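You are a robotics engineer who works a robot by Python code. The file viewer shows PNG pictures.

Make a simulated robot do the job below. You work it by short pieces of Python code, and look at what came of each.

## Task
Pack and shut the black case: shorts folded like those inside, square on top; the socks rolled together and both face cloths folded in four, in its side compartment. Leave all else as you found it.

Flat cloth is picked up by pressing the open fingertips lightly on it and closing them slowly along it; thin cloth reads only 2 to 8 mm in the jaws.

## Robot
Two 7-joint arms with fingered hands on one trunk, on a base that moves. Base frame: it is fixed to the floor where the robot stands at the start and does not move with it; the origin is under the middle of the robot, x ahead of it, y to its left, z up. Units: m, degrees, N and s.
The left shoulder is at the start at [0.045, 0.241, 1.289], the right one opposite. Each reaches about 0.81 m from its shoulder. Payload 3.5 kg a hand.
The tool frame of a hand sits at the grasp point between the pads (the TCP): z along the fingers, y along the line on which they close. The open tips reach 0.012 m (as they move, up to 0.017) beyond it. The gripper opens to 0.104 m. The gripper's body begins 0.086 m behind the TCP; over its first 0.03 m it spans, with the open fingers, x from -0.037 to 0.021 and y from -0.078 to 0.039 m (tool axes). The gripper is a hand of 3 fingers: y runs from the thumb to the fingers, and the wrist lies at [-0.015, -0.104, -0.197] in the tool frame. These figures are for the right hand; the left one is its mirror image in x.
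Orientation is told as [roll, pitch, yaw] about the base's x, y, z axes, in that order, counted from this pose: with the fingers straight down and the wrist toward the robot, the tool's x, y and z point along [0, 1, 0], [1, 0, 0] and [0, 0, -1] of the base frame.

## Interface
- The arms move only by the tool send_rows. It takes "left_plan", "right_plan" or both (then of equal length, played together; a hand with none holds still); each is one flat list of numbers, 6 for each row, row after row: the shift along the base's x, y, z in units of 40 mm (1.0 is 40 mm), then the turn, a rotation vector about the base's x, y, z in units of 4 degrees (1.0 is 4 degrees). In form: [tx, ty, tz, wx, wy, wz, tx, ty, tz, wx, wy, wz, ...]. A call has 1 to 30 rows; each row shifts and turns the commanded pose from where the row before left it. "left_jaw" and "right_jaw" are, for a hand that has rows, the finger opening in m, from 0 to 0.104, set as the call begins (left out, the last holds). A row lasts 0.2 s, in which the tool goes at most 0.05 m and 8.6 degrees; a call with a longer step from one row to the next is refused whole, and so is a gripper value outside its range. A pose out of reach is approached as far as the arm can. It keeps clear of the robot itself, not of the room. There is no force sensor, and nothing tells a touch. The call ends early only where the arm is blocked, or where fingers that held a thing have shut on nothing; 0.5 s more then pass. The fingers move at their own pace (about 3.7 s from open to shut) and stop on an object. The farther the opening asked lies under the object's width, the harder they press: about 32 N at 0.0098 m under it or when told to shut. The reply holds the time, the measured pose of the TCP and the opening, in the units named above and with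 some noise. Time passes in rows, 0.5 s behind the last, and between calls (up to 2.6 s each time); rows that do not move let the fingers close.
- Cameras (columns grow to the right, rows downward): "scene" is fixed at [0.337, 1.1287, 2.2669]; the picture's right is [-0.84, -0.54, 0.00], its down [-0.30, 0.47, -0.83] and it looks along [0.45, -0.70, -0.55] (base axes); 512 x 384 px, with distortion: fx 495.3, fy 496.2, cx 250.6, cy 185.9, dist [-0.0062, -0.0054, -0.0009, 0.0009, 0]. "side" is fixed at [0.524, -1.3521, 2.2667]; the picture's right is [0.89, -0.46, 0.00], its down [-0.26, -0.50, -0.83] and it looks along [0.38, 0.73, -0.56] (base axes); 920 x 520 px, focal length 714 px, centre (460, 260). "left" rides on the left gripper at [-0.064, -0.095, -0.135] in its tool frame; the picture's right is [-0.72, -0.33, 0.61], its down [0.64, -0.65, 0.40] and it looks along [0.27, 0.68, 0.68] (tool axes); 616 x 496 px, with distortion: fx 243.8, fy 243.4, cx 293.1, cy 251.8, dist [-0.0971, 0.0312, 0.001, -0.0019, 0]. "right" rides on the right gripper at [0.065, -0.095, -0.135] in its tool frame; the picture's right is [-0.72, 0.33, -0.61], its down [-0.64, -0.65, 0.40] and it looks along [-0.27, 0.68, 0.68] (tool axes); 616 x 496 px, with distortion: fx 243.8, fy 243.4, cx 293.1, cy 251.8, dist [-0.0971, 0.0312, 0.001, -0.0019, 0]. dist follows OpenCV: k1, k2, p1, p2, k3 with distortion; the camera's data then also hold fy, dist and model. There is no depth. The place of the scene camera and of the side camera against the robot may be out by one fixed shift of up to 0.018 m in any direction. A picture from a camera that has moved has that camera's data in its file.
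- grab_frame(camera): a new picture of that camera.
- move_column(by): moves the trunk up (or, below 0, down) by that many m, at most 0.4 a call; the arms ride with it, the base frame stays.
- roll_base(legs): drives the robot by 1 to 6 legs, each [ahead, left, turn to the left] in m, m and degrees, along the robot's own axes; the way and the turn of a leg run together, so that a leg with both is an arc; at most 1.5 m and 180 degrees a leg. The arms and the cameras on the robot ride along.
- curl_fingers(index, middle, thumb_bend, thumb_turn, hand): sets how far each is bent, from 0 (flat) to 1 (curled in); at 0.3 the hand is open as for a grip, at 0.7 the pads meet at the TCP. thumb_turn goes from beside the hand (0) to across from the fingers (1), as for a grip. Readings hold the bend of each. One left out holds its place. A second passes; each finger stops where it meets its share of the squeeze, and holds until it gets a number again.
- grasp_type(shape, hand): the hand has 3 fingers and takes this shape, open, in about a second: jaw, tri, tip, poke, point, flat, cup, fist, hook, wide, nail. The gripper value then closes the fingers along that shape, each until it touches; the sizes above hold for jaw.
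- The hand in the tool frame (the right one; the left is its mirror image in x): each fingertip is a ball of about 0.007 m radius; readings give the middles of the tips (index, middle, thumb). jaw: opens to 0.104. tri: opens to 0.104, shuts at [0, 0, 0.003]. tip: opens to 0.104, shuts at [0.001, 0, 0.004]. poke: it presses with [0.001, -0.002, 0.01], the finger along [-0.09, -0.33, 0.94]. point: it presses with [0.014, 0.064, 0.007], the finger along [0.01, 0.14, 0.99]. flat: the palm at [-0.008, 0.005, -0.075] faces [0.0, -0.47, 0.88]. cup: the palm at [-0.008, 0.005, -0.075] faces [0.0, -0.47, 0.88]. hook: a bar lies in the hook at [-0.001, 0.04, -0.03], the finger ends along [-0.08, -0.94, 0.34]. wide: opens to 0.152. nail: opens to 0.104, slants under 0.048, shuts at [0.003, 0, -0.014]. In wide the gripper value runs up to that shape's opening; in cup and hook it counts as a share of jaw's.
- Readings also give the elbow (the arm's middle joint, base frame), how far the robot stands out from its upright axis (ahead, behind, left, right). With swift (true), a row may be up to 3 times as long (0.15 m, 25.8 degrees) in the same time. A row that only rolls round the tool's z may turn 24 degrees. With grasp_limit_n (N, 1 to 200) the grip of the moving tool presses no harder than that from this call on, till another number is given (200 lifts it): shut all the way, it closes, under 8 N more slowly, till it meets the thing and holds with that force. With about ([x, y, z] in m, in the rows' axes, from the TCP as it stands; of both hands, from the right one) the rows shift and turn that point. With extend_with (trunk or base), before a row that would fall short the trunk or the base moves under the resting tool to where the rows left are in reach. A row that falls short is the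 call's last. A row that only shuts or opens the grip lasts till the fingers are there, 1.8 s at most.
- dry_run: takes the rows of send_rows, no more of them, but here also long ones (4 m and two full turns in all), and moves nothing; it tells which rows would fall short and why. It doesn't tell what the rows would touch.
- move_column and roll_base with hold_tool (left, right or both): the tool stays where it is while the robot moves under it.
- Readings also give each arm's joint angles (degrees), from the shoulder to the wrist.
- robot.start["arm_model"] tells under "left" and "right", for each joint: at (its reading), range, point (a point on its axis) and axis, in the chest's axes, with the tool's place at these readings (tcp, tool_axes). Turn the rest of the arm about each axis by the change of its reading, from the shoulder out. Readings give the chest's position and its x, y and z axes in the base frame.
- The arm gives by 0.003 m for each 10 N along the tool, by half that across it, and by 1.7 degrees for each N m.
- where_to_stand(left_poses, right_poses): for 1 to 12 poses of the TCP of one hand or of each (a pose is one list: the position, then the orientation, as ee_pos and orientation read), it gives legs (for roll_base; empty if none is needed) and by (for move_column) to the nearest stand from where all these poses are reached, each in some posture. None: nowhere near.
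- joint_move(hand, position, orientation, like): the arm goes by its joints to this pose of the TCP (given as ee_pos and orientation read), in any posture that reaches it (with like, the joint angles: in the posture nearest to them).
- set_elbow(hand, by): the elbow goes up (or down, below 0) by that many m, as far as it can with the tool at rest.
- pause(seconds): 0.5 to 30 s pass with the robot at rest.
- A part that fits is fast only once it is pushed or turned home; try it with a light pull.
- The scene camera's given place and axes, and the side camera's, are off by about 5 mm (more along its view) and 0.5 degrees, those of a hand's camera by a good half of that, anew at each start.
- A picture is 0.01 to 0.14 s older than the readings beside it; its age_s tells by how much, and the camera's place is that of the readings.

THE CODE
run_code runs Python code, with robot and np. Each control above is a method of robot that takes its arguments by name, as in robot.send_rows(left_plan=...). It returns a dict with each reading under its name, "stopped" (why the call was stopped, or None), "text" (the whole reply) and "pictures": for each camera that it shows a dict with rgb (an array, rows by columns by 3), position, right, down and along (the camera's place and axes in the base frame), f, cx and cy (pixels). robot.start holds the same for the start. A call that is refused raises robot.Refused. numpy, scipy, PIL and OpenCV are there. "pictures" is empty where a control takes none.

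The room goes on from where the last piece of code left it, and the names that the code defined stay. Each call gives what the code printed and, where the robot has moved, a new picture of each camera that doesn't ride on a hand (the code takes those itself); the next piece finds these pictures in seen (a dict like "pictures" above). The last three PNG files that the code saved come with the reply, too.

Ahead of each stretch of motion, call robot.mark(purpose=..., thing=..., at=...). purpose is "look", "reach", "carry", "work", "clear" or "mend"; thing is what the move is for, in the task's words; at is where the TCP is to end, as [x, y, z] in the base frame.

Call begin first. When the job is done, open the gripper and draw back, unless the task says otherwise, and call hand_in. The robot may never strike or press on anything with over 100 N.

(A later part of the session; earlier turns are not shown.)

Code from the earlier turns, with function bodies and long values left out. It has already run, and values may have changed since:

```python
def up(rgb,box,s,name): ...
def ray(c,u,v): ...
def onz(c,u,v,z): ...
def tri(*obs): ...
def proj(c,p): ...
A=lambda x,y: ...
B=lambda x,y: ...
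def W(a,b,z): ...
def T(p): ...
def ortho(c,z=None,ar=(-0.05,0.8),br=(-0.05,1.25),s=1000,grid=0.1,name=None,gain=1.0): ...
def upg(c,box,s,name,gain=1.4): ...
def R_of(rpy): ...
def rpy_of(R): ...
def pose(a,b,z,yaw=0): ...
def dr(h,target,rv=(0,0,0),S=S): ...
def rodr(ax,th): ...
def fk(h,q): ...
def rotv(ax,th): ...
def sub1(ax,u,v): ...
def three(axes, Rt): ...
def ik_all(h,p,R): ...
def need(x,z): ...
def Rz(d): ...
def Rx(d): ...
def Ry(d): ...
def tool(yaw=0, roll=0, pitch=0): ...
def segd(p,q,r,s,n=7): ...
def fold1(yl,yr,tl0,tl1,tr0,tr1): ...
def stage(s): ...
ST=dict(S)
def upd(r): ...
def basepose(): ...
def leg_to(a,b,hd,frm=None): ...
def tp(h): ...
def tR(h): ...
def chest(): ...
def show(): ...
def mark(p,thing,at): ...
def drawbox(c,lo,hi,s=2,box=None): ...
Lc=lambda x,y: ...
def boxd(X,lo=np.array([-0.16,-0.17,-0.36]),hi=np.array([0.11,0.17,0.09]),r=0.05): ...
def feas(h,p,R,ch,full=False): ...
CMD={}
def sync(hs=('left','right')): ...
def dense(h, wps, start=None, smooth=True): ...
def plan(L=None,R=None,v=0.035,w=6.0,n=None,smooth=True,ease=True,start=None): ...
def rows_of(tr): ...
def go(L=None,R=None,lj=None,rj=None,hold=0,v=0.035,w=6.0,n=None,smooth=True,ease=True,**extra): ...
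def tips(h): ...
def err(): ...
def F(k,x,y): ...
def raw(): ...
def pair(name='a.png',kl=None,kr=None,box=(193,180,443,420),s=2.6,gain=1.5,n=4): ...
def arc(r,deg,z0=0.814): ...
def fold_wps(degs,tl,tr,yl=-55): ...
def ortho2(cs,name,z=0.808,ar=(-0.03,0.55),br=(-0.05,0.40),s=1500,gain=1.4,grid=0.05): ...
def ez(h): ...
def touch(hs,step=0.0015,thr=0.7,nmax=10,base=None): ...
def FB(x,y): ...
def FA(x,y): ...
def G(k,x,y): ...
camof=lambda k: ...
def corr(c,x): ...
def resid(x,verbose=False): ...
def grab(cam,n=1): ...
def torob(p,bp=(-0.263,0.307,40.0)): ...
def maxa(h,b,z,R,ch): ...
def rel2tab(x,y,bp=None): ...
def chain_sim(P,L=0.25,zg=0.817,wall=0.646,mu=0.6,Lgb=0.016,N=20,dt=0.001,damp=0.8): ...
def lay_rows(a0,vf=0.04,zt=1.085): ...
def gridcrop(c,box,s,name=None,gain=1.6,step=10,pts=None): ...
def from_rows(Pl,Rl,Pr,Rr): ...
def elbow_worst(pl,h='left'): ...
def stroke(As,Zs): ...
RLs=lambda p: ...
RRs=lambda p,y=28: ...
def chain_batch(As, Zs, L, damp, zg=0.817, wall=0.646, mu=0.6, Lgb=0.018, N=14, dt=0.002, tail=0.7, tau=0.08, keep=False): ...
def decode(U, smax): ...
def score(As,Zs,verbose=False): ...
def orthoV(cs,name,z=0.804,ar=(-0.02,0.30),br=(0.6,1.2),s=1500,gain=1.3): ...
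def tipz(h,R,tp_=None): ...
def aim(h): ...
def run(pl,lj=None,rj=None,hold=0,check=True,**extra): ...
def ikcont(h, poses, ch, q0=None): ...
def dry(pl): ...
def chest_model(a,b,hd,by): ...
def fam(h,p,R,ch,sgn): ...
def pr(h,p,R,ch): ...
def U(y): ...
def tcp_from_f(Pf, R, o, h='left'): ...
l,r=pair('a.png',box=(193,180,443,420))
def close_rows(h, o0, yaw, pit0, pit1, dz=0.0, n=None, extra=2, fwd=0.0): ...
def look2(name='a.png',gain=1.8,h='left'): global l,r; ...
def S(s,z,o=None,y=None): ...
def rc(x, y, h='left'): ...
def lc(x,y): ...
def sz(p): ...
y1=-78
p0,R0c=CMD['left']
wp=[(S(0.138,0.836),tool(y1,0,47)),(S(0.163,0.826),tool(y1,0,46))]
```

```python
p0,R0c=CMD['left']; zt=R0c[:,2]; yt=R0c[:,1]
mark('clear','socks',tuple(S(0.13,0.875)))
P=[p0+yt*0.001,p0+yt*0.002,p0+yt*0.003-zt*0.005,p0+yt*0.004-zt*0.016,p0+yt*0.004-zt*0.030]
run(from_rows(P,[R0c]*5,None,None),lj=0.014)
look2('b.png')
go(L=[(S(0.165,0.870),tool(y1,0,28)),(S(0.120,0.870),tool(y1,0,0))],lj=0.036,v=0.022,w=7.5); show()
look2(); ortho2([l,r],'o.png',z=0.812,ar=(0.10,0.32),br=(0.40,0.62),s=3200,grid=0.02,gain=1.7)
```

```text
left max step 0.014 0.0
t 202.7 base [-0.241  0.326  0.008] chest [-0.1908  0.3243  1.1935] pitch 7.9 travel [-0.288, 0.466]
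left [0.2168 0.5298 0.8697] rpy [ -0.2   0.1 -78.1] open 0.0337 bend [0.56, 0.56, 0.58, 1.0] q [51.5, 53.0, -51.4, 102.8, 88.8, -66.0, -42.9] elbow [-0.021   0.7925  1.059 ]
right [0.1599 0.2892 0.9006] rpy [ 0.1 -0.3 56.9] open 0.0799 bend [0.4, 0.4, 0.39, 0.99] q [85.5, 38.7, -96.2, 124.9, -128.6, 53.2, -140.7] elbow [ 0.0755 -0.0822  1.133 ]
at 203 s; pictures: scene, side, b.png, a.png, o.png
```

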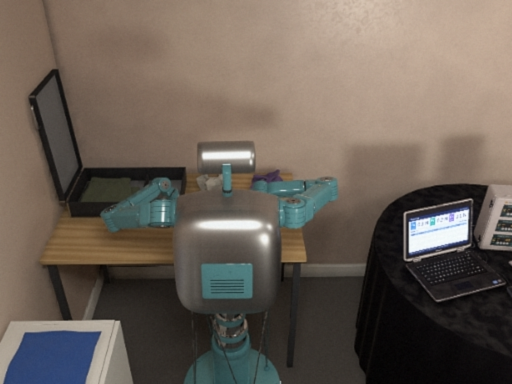

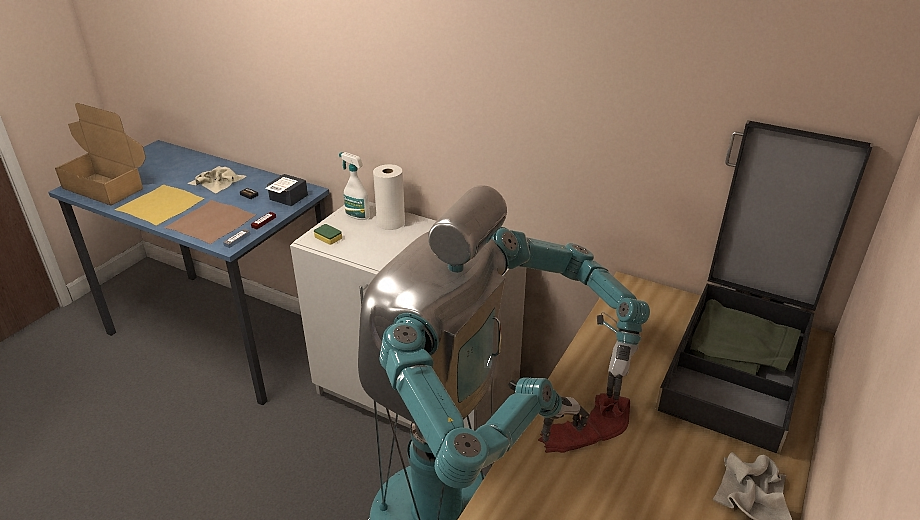

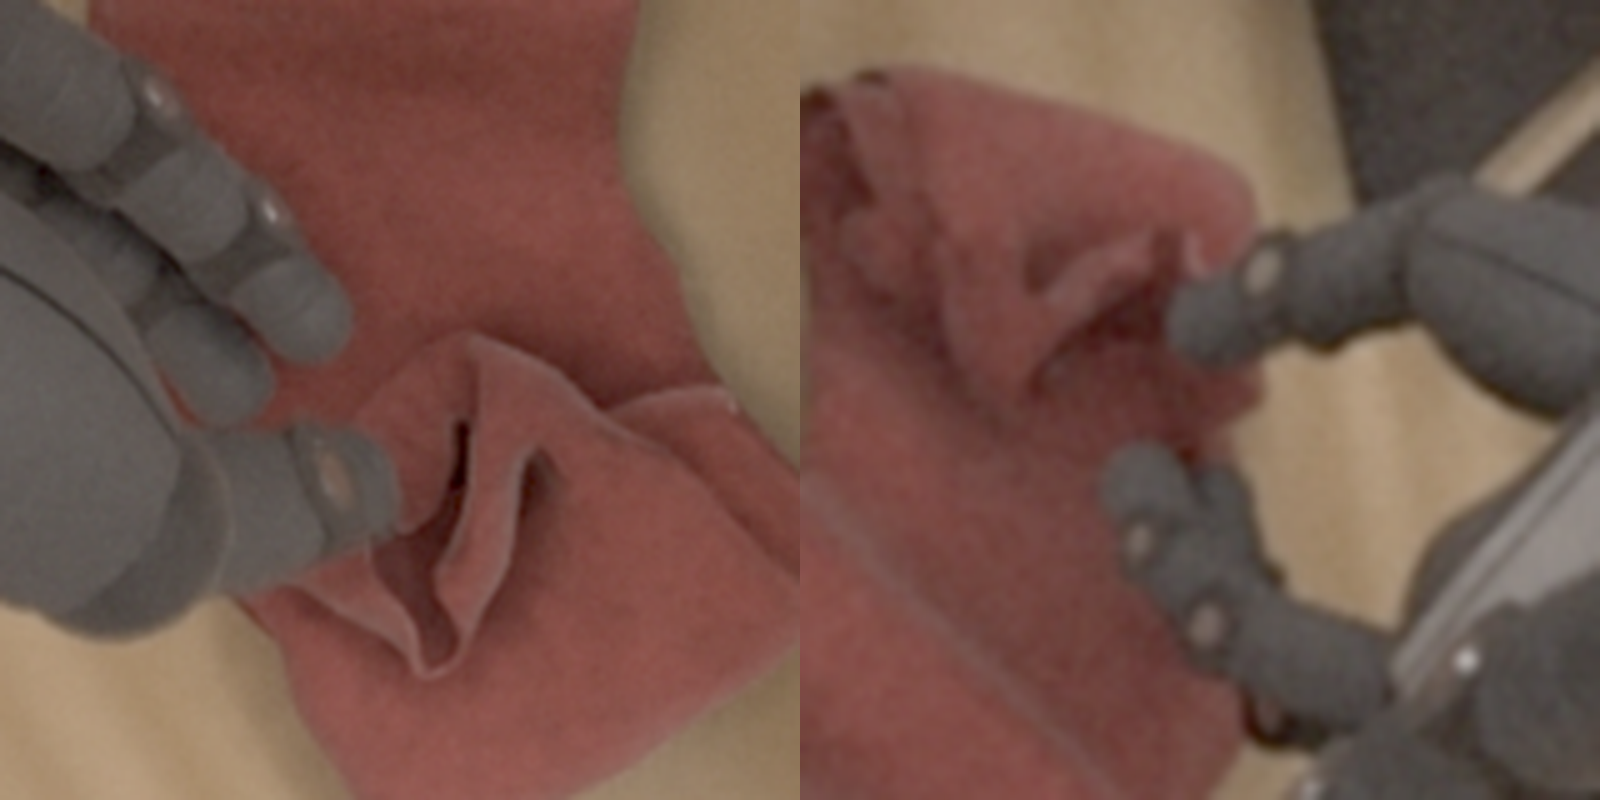

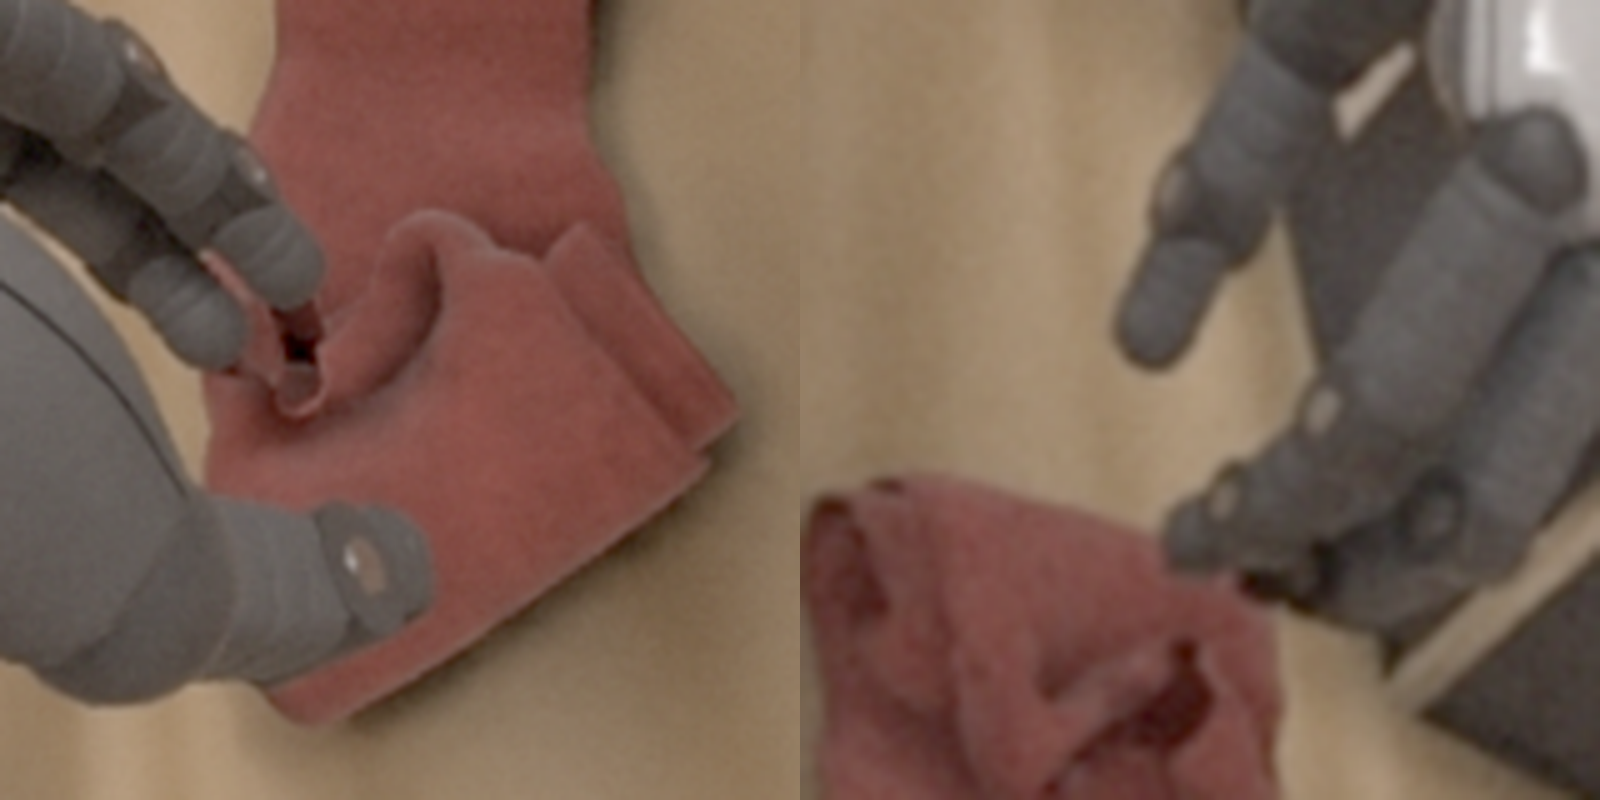

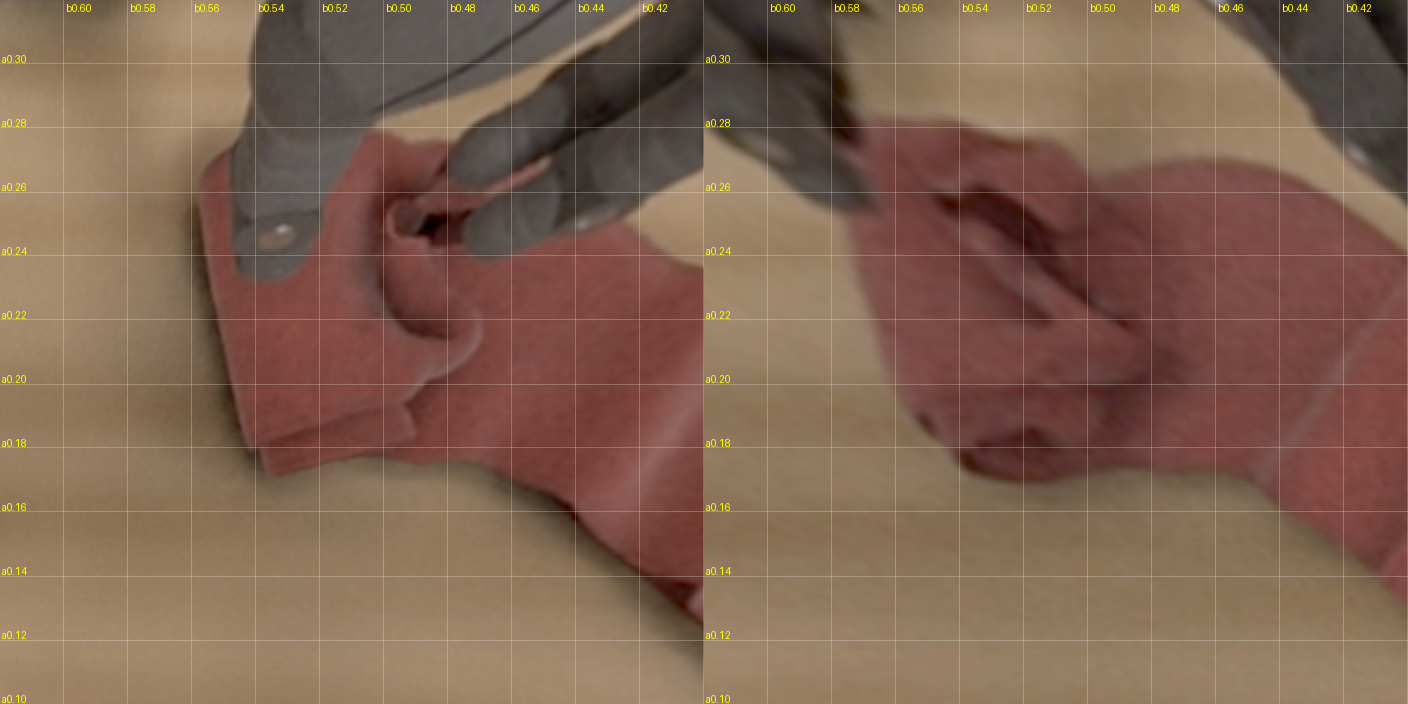

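```python
ch=chest()
for p,y,pt in [((0.225,0.525,0.82),-78,-12),((0.205,0.455,0.83),-120,45),((0.205,0.455,0.83),-110,45),((0.21,0.46,0.82),-120,-15),((0.17,0.39,0.835),-123,45),((0.18,0.40,0.82),-123,-15),((0.135,0.335,0.835),-123,45)]:
    print(p,y,pt,pr('left',np.array(p),tool(y,0,pt),ch))
s=grab('side',6)
ortho2([l,r,s],'o.png',z=0.806,ar=(0.05,0.32),br=(0.25,0.62),s=1700,grid=0.05,gain=1.7)
print({k:v for k,v in ST.items() if 'allow' in k})
print([ (j['range']) for j in robot.start['arm_model']['left']['joints']] if 'joints' in robot.start['arm_model']['left'] else robot.start['arm_model']['left'].keys())
```

```text
(0.225, 0.525, 0.82) -78 -12 m51 [36, 47, -38, 93, -85, 61, 118] | m51 [36, 47, -38, 93, 95, -61, -62]
(0.205, 0.455, 0.83) -120 45 m31 [85, 22, -102, 98, -110, 82, 141] | m36 [88, 21, -106, 98, 73, -78, -38]
(0.205, 0.455, 0.83) -110 45 m25 [80, 21, -95, 95, -112, 87, 147] | m37 [91, 19, -110, 95, 77, -76, -30]
(0.21, 0.46, 0.82) -120 -15 m44 [79, 34, -99, 68, -42, 71, 74] | m37 [69, 34, -81, 68, 124, -77, -100]
(0.17, 0.39, 0.835) -123 45 m25 [80, 12, -97, 99, -113, 89, 146] | m33 [88, 11, -106, 99, 73, -81, -31]
(0.18, 0.4, 0.82) -123 -15 m48 [76, 31, -95, 75, -49, 66, 83] | m42 [69, 30, -83, 75, 122, -71, -93]
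(0.135, 0.335, 0.835) -123 45 m20 [75, 3, -94, 96, -117, 95, 151] | m24 [82, 2, -101, 96, 69, -88, -26]
{"left joints allow a turn about the tool's z of": [150.0, -120.0], "right joints allow a turn about the tool's z of": [330.0, -20.0]}
dict_keys(['at', 'range', 'point', 'axis', 'slides', 'tcp', 'tool_axes'])
at 203 s; pictures: o.png
```

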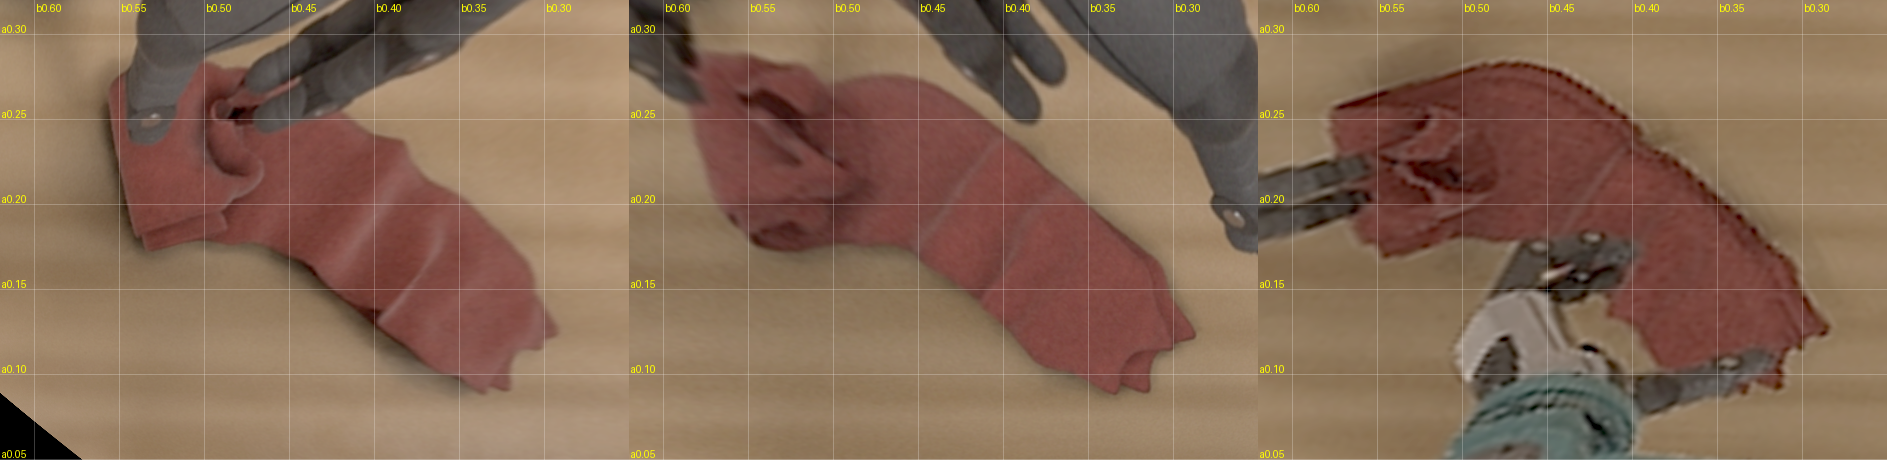

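```python
y1=-80; cuff=np.array([0.221,0.5505,0])
R1=tool(y1,0,-11); p1=tcp_from_f(S(0.034,0.8200),R1,0.034); print(p1)
mark('reach','socks',tuple(p1))
pR=CMD['right'][0].copy()
go(L=[(p1+[0,0.002,0.022],R1),(p1,R1)],R=[(pR+[0.01,-0.05,0.0],None),(np.array([0.19,0.19,0.89]),tool(62,0,0))],v=0.02)
show(); print(tips('left').round(4),ez('left'))
look2()
```

```text
[0.2202 0.5404 0.8189]
t 204.5 base [-0.241  0.326  0.008] chest [-0.1911  0.3244  1.1944] pitch 7.9 travel [-0.288, 0.466]
left [0.2195 0.5394 0.8185] rpy [ -0.1 -10.9 -79.9] open 0.0337 bend [0.56, 0.57, 0.58, 1.0] q [41.7, 52.3, -48.1, 91.7, 102.2, -58.0, -66.2] elbow [-0.0437  0.7905  1.035 ]
right [0.1902 0.1894 0.8907] rpy [-0.2 -0.3 61.8] open 0.0799 bend [0.4, 0.4, 0.39, 0.99] q [88.4, 55.2, -100.0, 119.9, -108.5, 40.4, -172.6] elbow [ 0.0209 -0.1481  1.155 ]
[[0.2177 0.5134 0.8189]
 [0.2348 0.5163 0.8192]
 [0.2155 0.5635 0.8109]] -0.3562792530297232
at 205 s; pictures: scene, side, a.png
```

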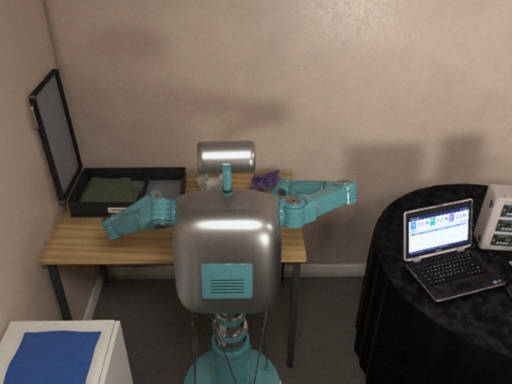

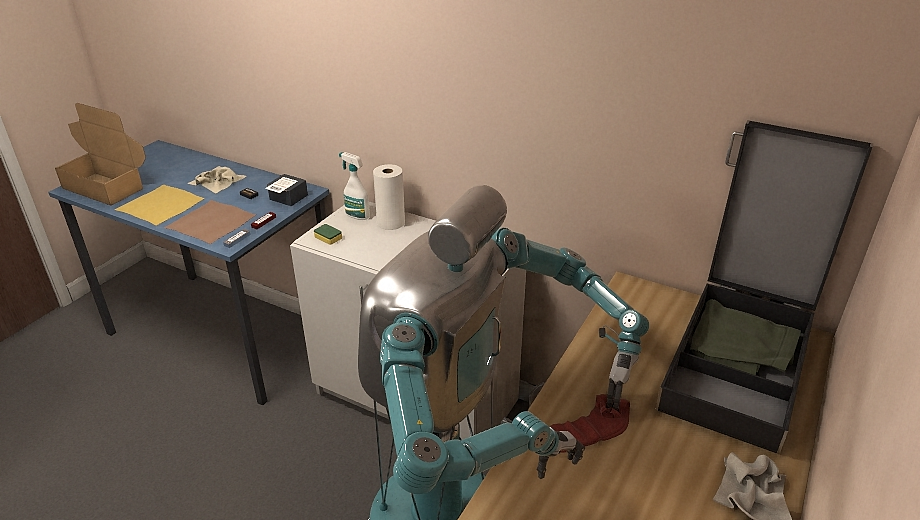

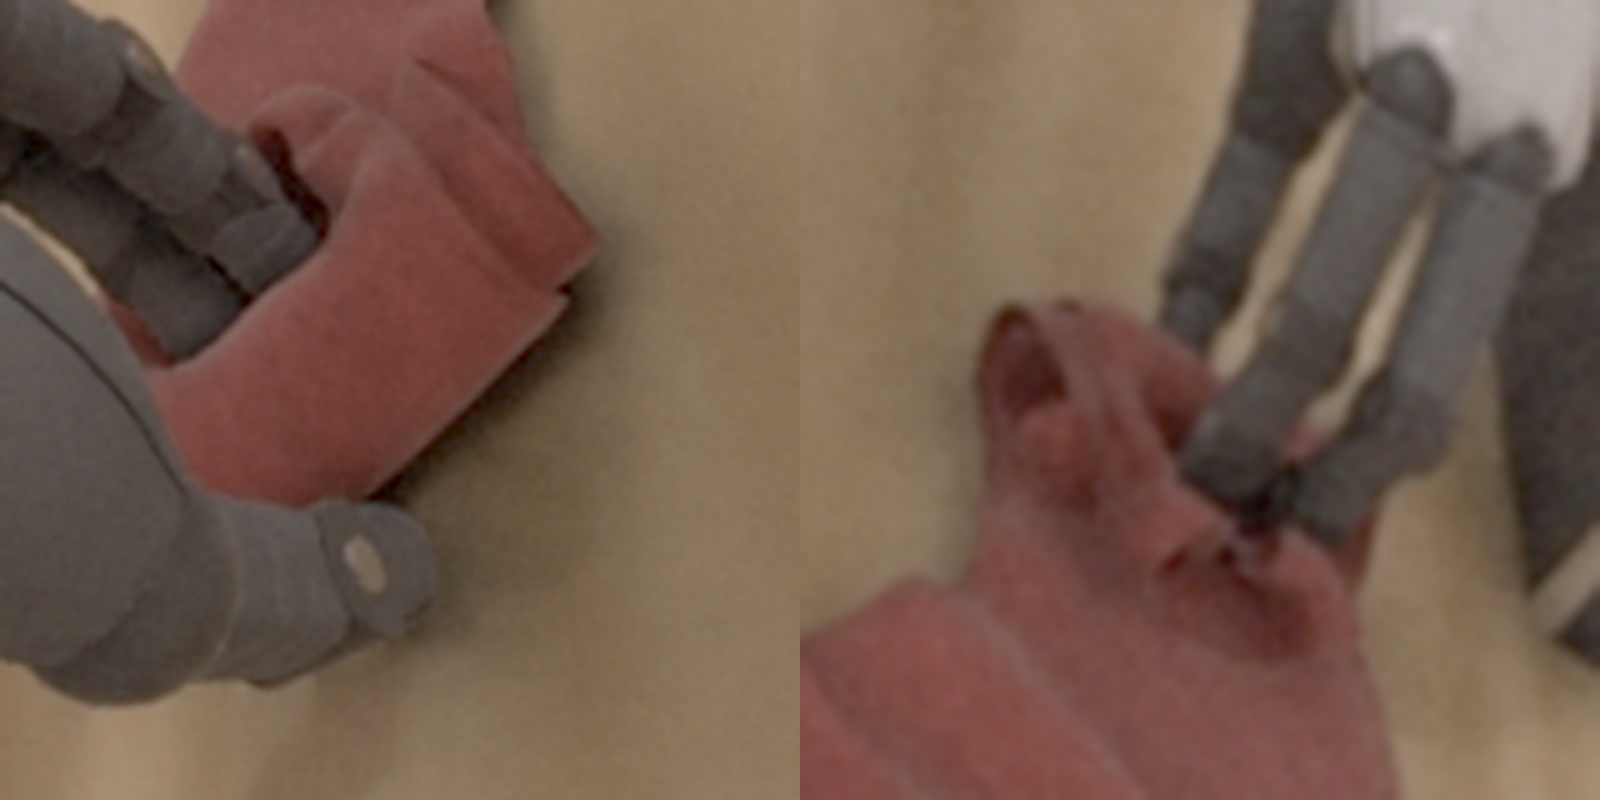

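```python
pl=close_rows('left',0.034,y1,-11,-20,dz=-0.002,extra=1)
mark('work','socks',tuple(pl['left'][0][-1]))
run(pl,lj=0.0); show(); print(tips('left').round(4),ez('left'))
look2()
```

```text
left max step 0.0026 1.3
t 206.8 base [-0.241  0.326  0.008] chest [-0.1913  0.3243  1.1945] pitch 7.8 travel [-0.288, 0.466]
left [0.2223 0.5229 0.8205] rpy [ -0.2 -20.  -79.6] open 0.005 bend [0.7, 0.7, 0.64, 1.0] q [37.2, 49.9, -43.5, 88.3, 110.7, -56.9, -75.3] elbow [-0.0509  0.7832  1.02  ]
right [0.19   0.1892 0.8907] rpy [-0.2 -0.2 61.8] open 0.0799 bend [0.4, 0.4, 0.39, 0.99] q [88.3, 55.2, -100.0, 119.9, -108.7, 40.5, -172.5] elbow [ 0.0209 -0.1481  1.155 ]
[[0.2174 0.5141 0.8189]
 [0.2339 0.5183 0.8179]
 [0.2192 0.5379 0.8114]] 1.6052168305290548
at 207 s; pictures: scene, side, a.png
```

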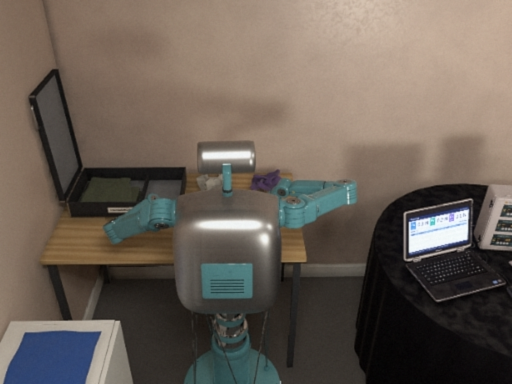

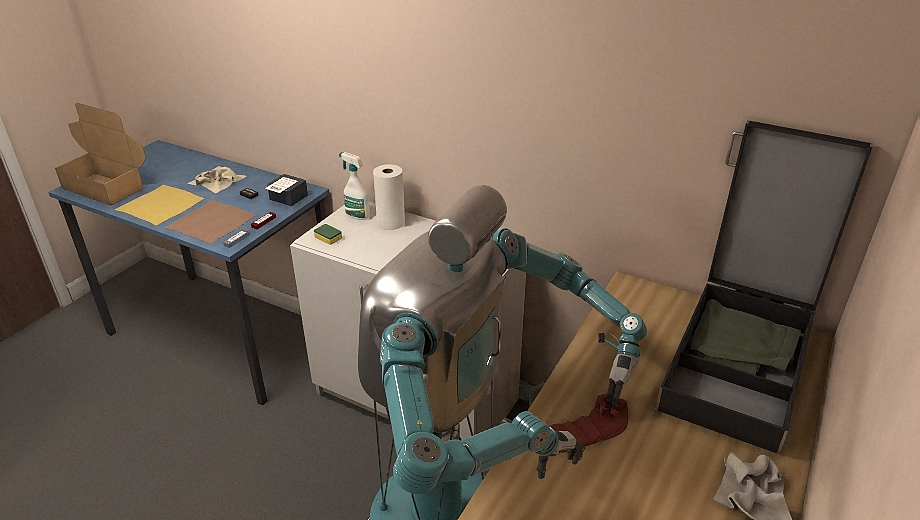

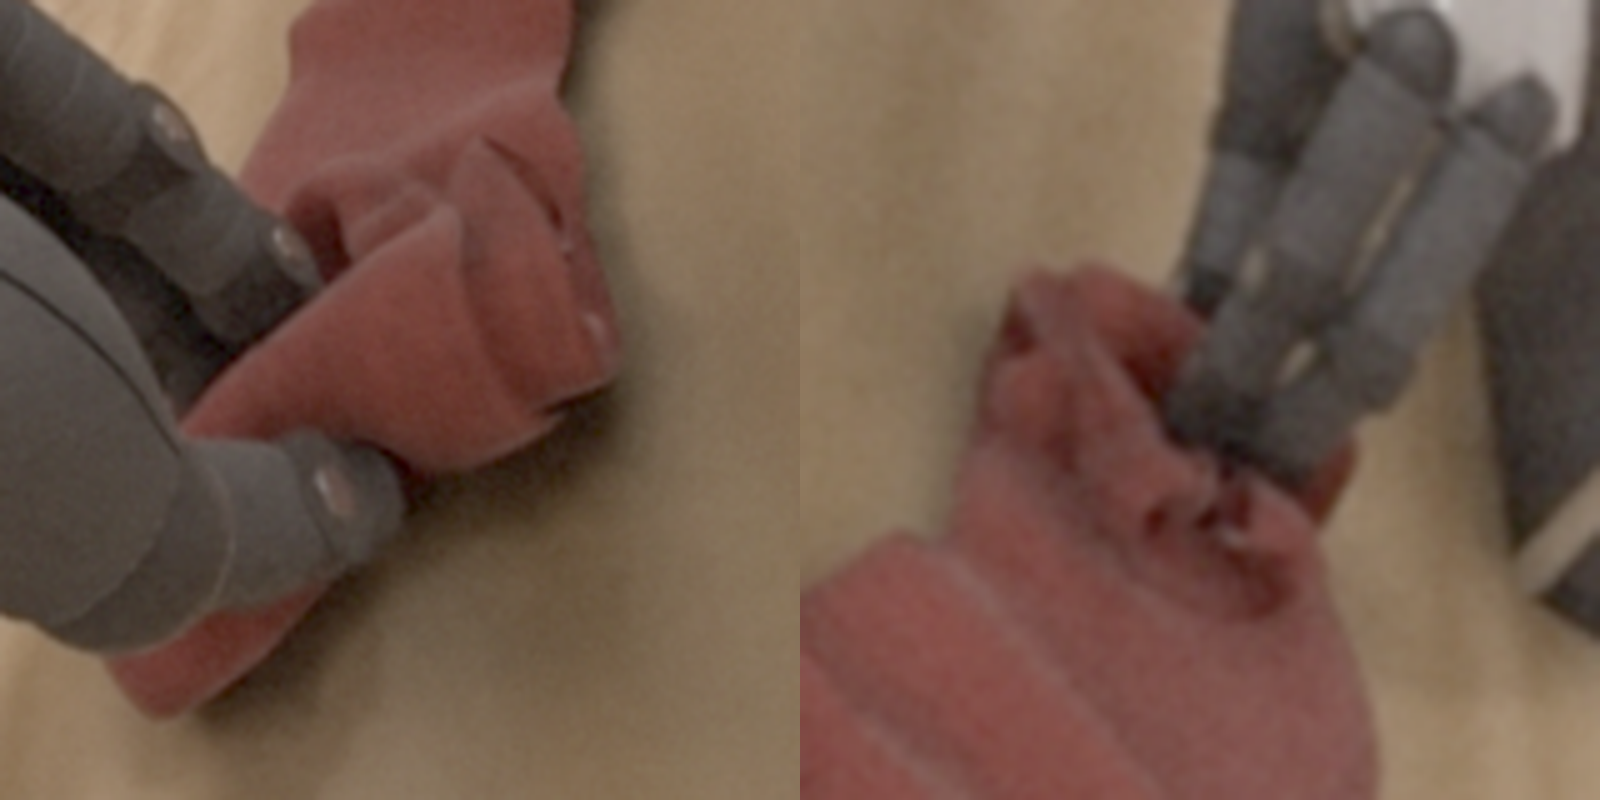

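```python
A=np.array
wp=[(A([0.222,0.521,0.843]),tool(-87,0,-3)),(A([0.219,0.503,0.858]),tool(-101,0,20))]
mark('work','socks',(0.203,0.458,0.835))
run(plan(L=wp,v=0.014,w=7.5)); show()
look2(); ortho2([l,r],'o.png',z=0.808,ar=(0.08,0.32),br=(0.30,0.58),s=2600,grid=0.02,gain=1.7)
```

```text
t 209.2 base [-0.241  0.326  0.008] chest [-0.1909  0.3243  1.1944] pitch 7.9 travel [-0.288, 0.466]
left [0.2186 0.5019 0.8574] rpy [  -0.1   20.1 -100.8] open 0.0 bend [0.71, 0.71, 0.66, 1.0] q [64.2, 38.1, -64.4, 97.1, 77.4, -84.9, -49.0] elbow [0.0464 0.731  1.062 ]
right [0.1903 0.1893 0.8907] rpy [-0.2 -0.2 61.8] open 0.0799 bend [0.4, 0.4, 0.39, 0.99] q [88.4, 55.2, -100.0, 119.9, -108.7, 40.5, -172.5] elbow [ 0.0209 -0.1481  1.155 ]
at 210 s; pictures: scene, side, a.png, o.png
```

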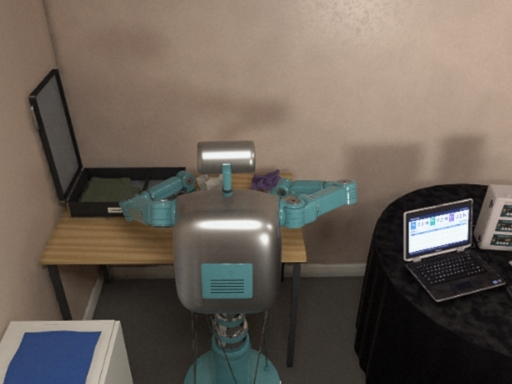

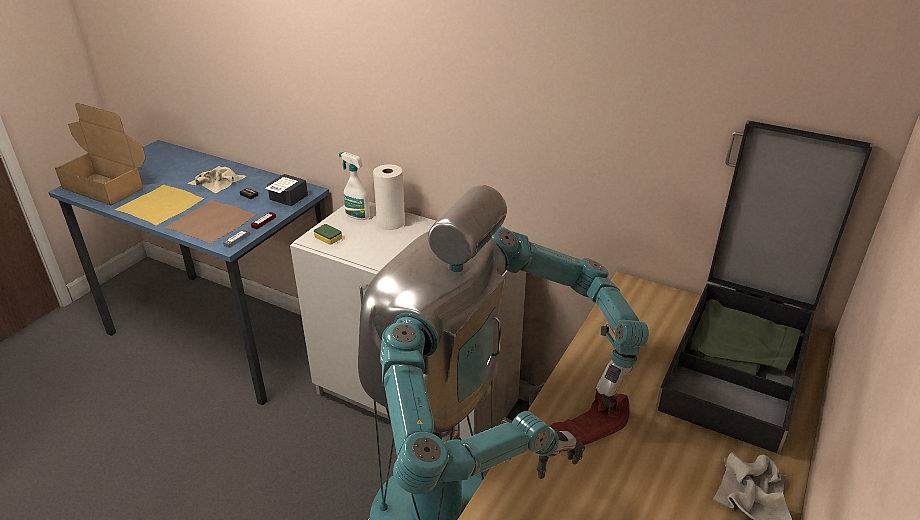

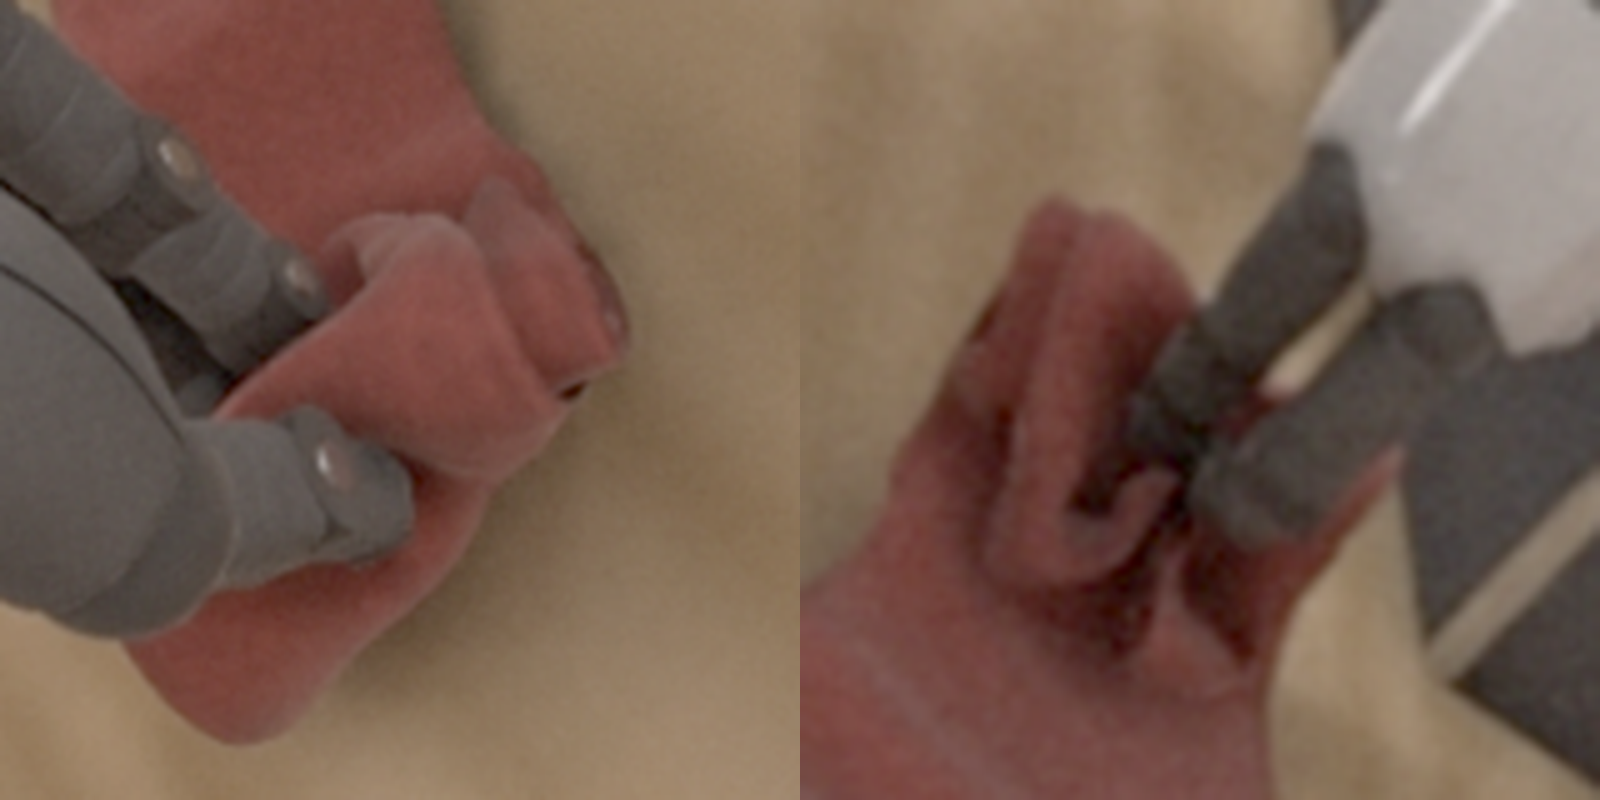

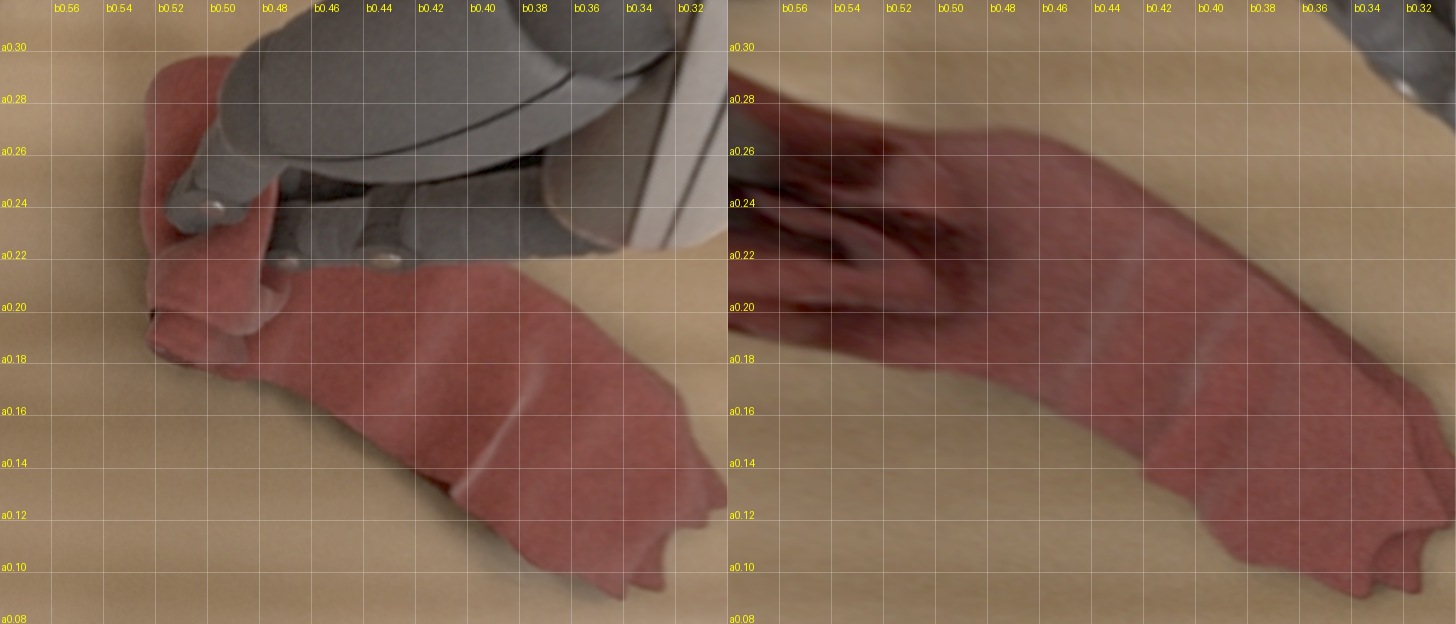

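```python
wp=[(A([0.211,0.478,0.854]),tool(-112,0,36)),(A([0.199,0.452,0.835]),tool(-120,0,50))]
mark('work','socks',tuple(wp[-1][0]))
run(plan(L=wp,v=0.013,w=7.5)); show(); print(tips('left').round(4),ez('left'))
look2(); ortho2([l,r],'o.png',z=0.812,ar=(0.08,0.32),br=(0.30,0.58),s=2600,grid=0.02,gain=1.7)
```

```text
t 211.6 base [-0.241  0.326  0.008] chest [-0.1908  0.3245  1.1938] pitch 7.9 travel [-0.288, 0.466]
left [0.1978 0.4508 0.8343] rpy [  -0.2   50.  -120.2] open 0.0 bend [0.71, 0.71, 0.66, 1.0] q [70.6, 19.5, -85.8, 99.3, 55.4, -98.9, -41.6] elbow [0.0915 0.6387 1.058 ]
right [0.1902 0.1895 0.8907] rpy [-0.2 -0.2 61.8] open 0.0799 bend [0.4, 0.4, 0.39, 0.99] q [89.7, 55.1, -101.4, 120.0, -108.5, 39.8, -172.1] elbow [ 0.0215 -0.1473  1.158 ]
[[0.1933 0.4558 0.8307]
 [0.2088 0.4482 0.8321]
 [0.204  0.4627 0.8438]] -0.6999999999999229
at 212 s; pictures: scene, side, a.png, o.png
```

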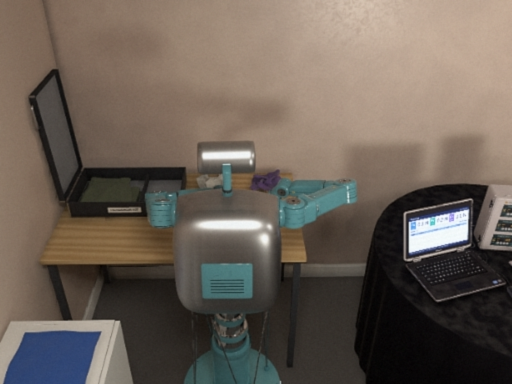

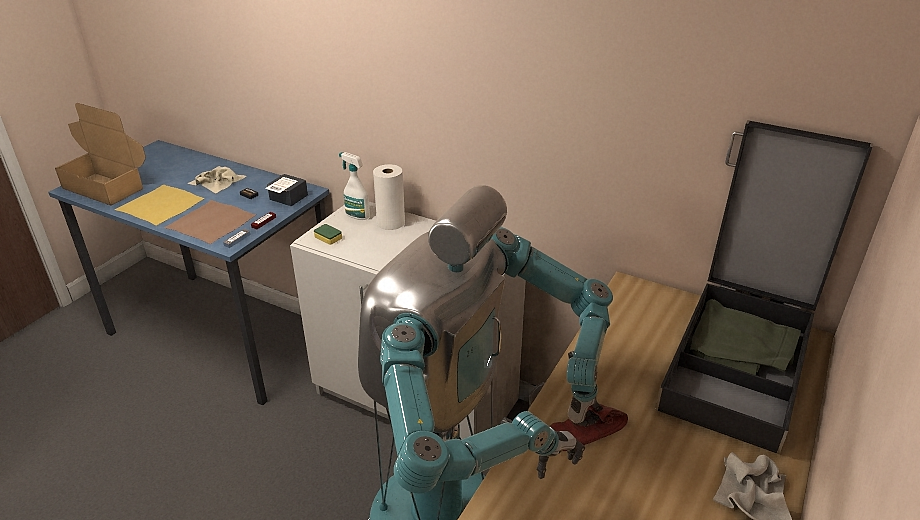

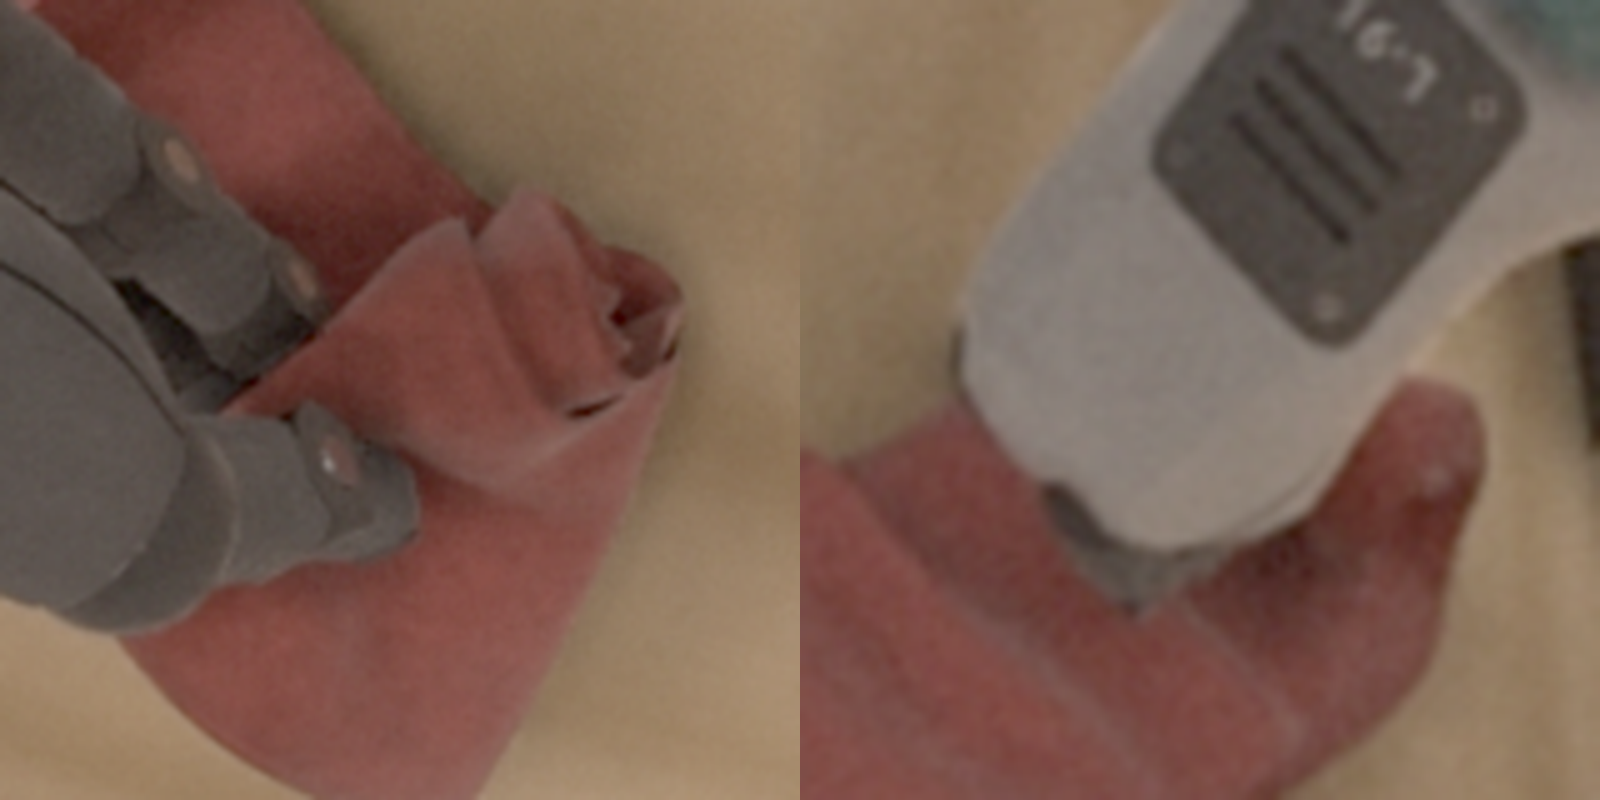

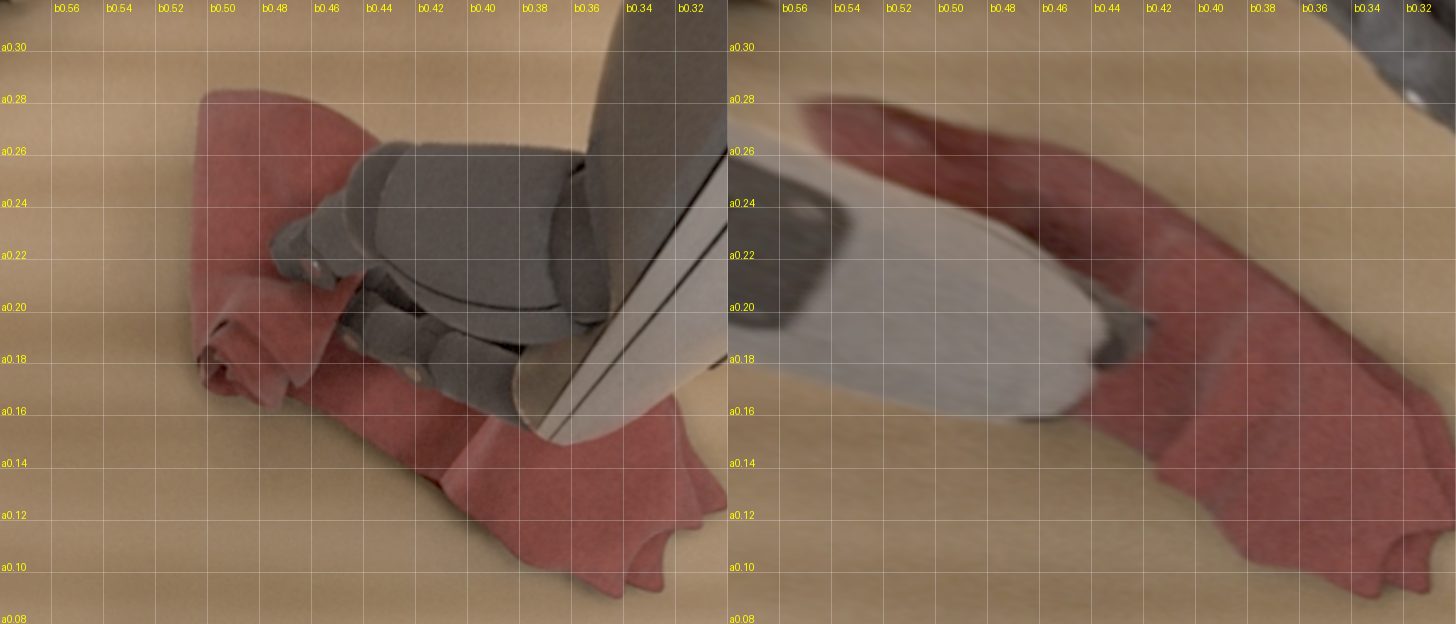

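```python
wp=[(A([0.190,0.433,0.829]),tool(-120,0,53))]
mark('work','socks',tuple(wp[-1][0]))
run(plan(L=wp,v=0.010,w=7.5)); show(); print(tips('left').round(4),ez('left'))
look2(); ortho2([l,r],'o.png',z=0.812,ar=(0.08,0.32),br=(0.30,0.58),s=2600,grid=0.02,gain=1.7)
```

```text
t 213.0 base [-0.241  0.326  0.008] chest [-0.1908  0.3245  1.1938] pitch 7.9 travel [-0.288, 0.466]
left [0.1893 0.4322 0.8283] rpy [  -0.1   53.1 -120. ] open 0.0 bend [0.71, 0.71, 0.66, 1.0] q [70.0, 14.8, -88.0, 97.3, 52.7, -101.0, -38.3] elbow [0.0938 0.6146 1.052 ]
right [0.1902 0.1894 0.8907] rpy [-0.2 -0.2 61.8] open 0.0799 bend [0.4, 0.4, 0.39, 0.99] q [89.7, 55.1, -101.4, 120.0, -108.5, 39.8, -172.1] elbow [ 0.0215 -0.1473  1.158 ]
[[0.1849 0.4373 0.8248]
 [0.2004 0.4297 0.8263]
 [0.1952 0.4436 0.8386]] -0.6999999999999229
at 213 s; pictures: scene, side, a.png, o.png
```

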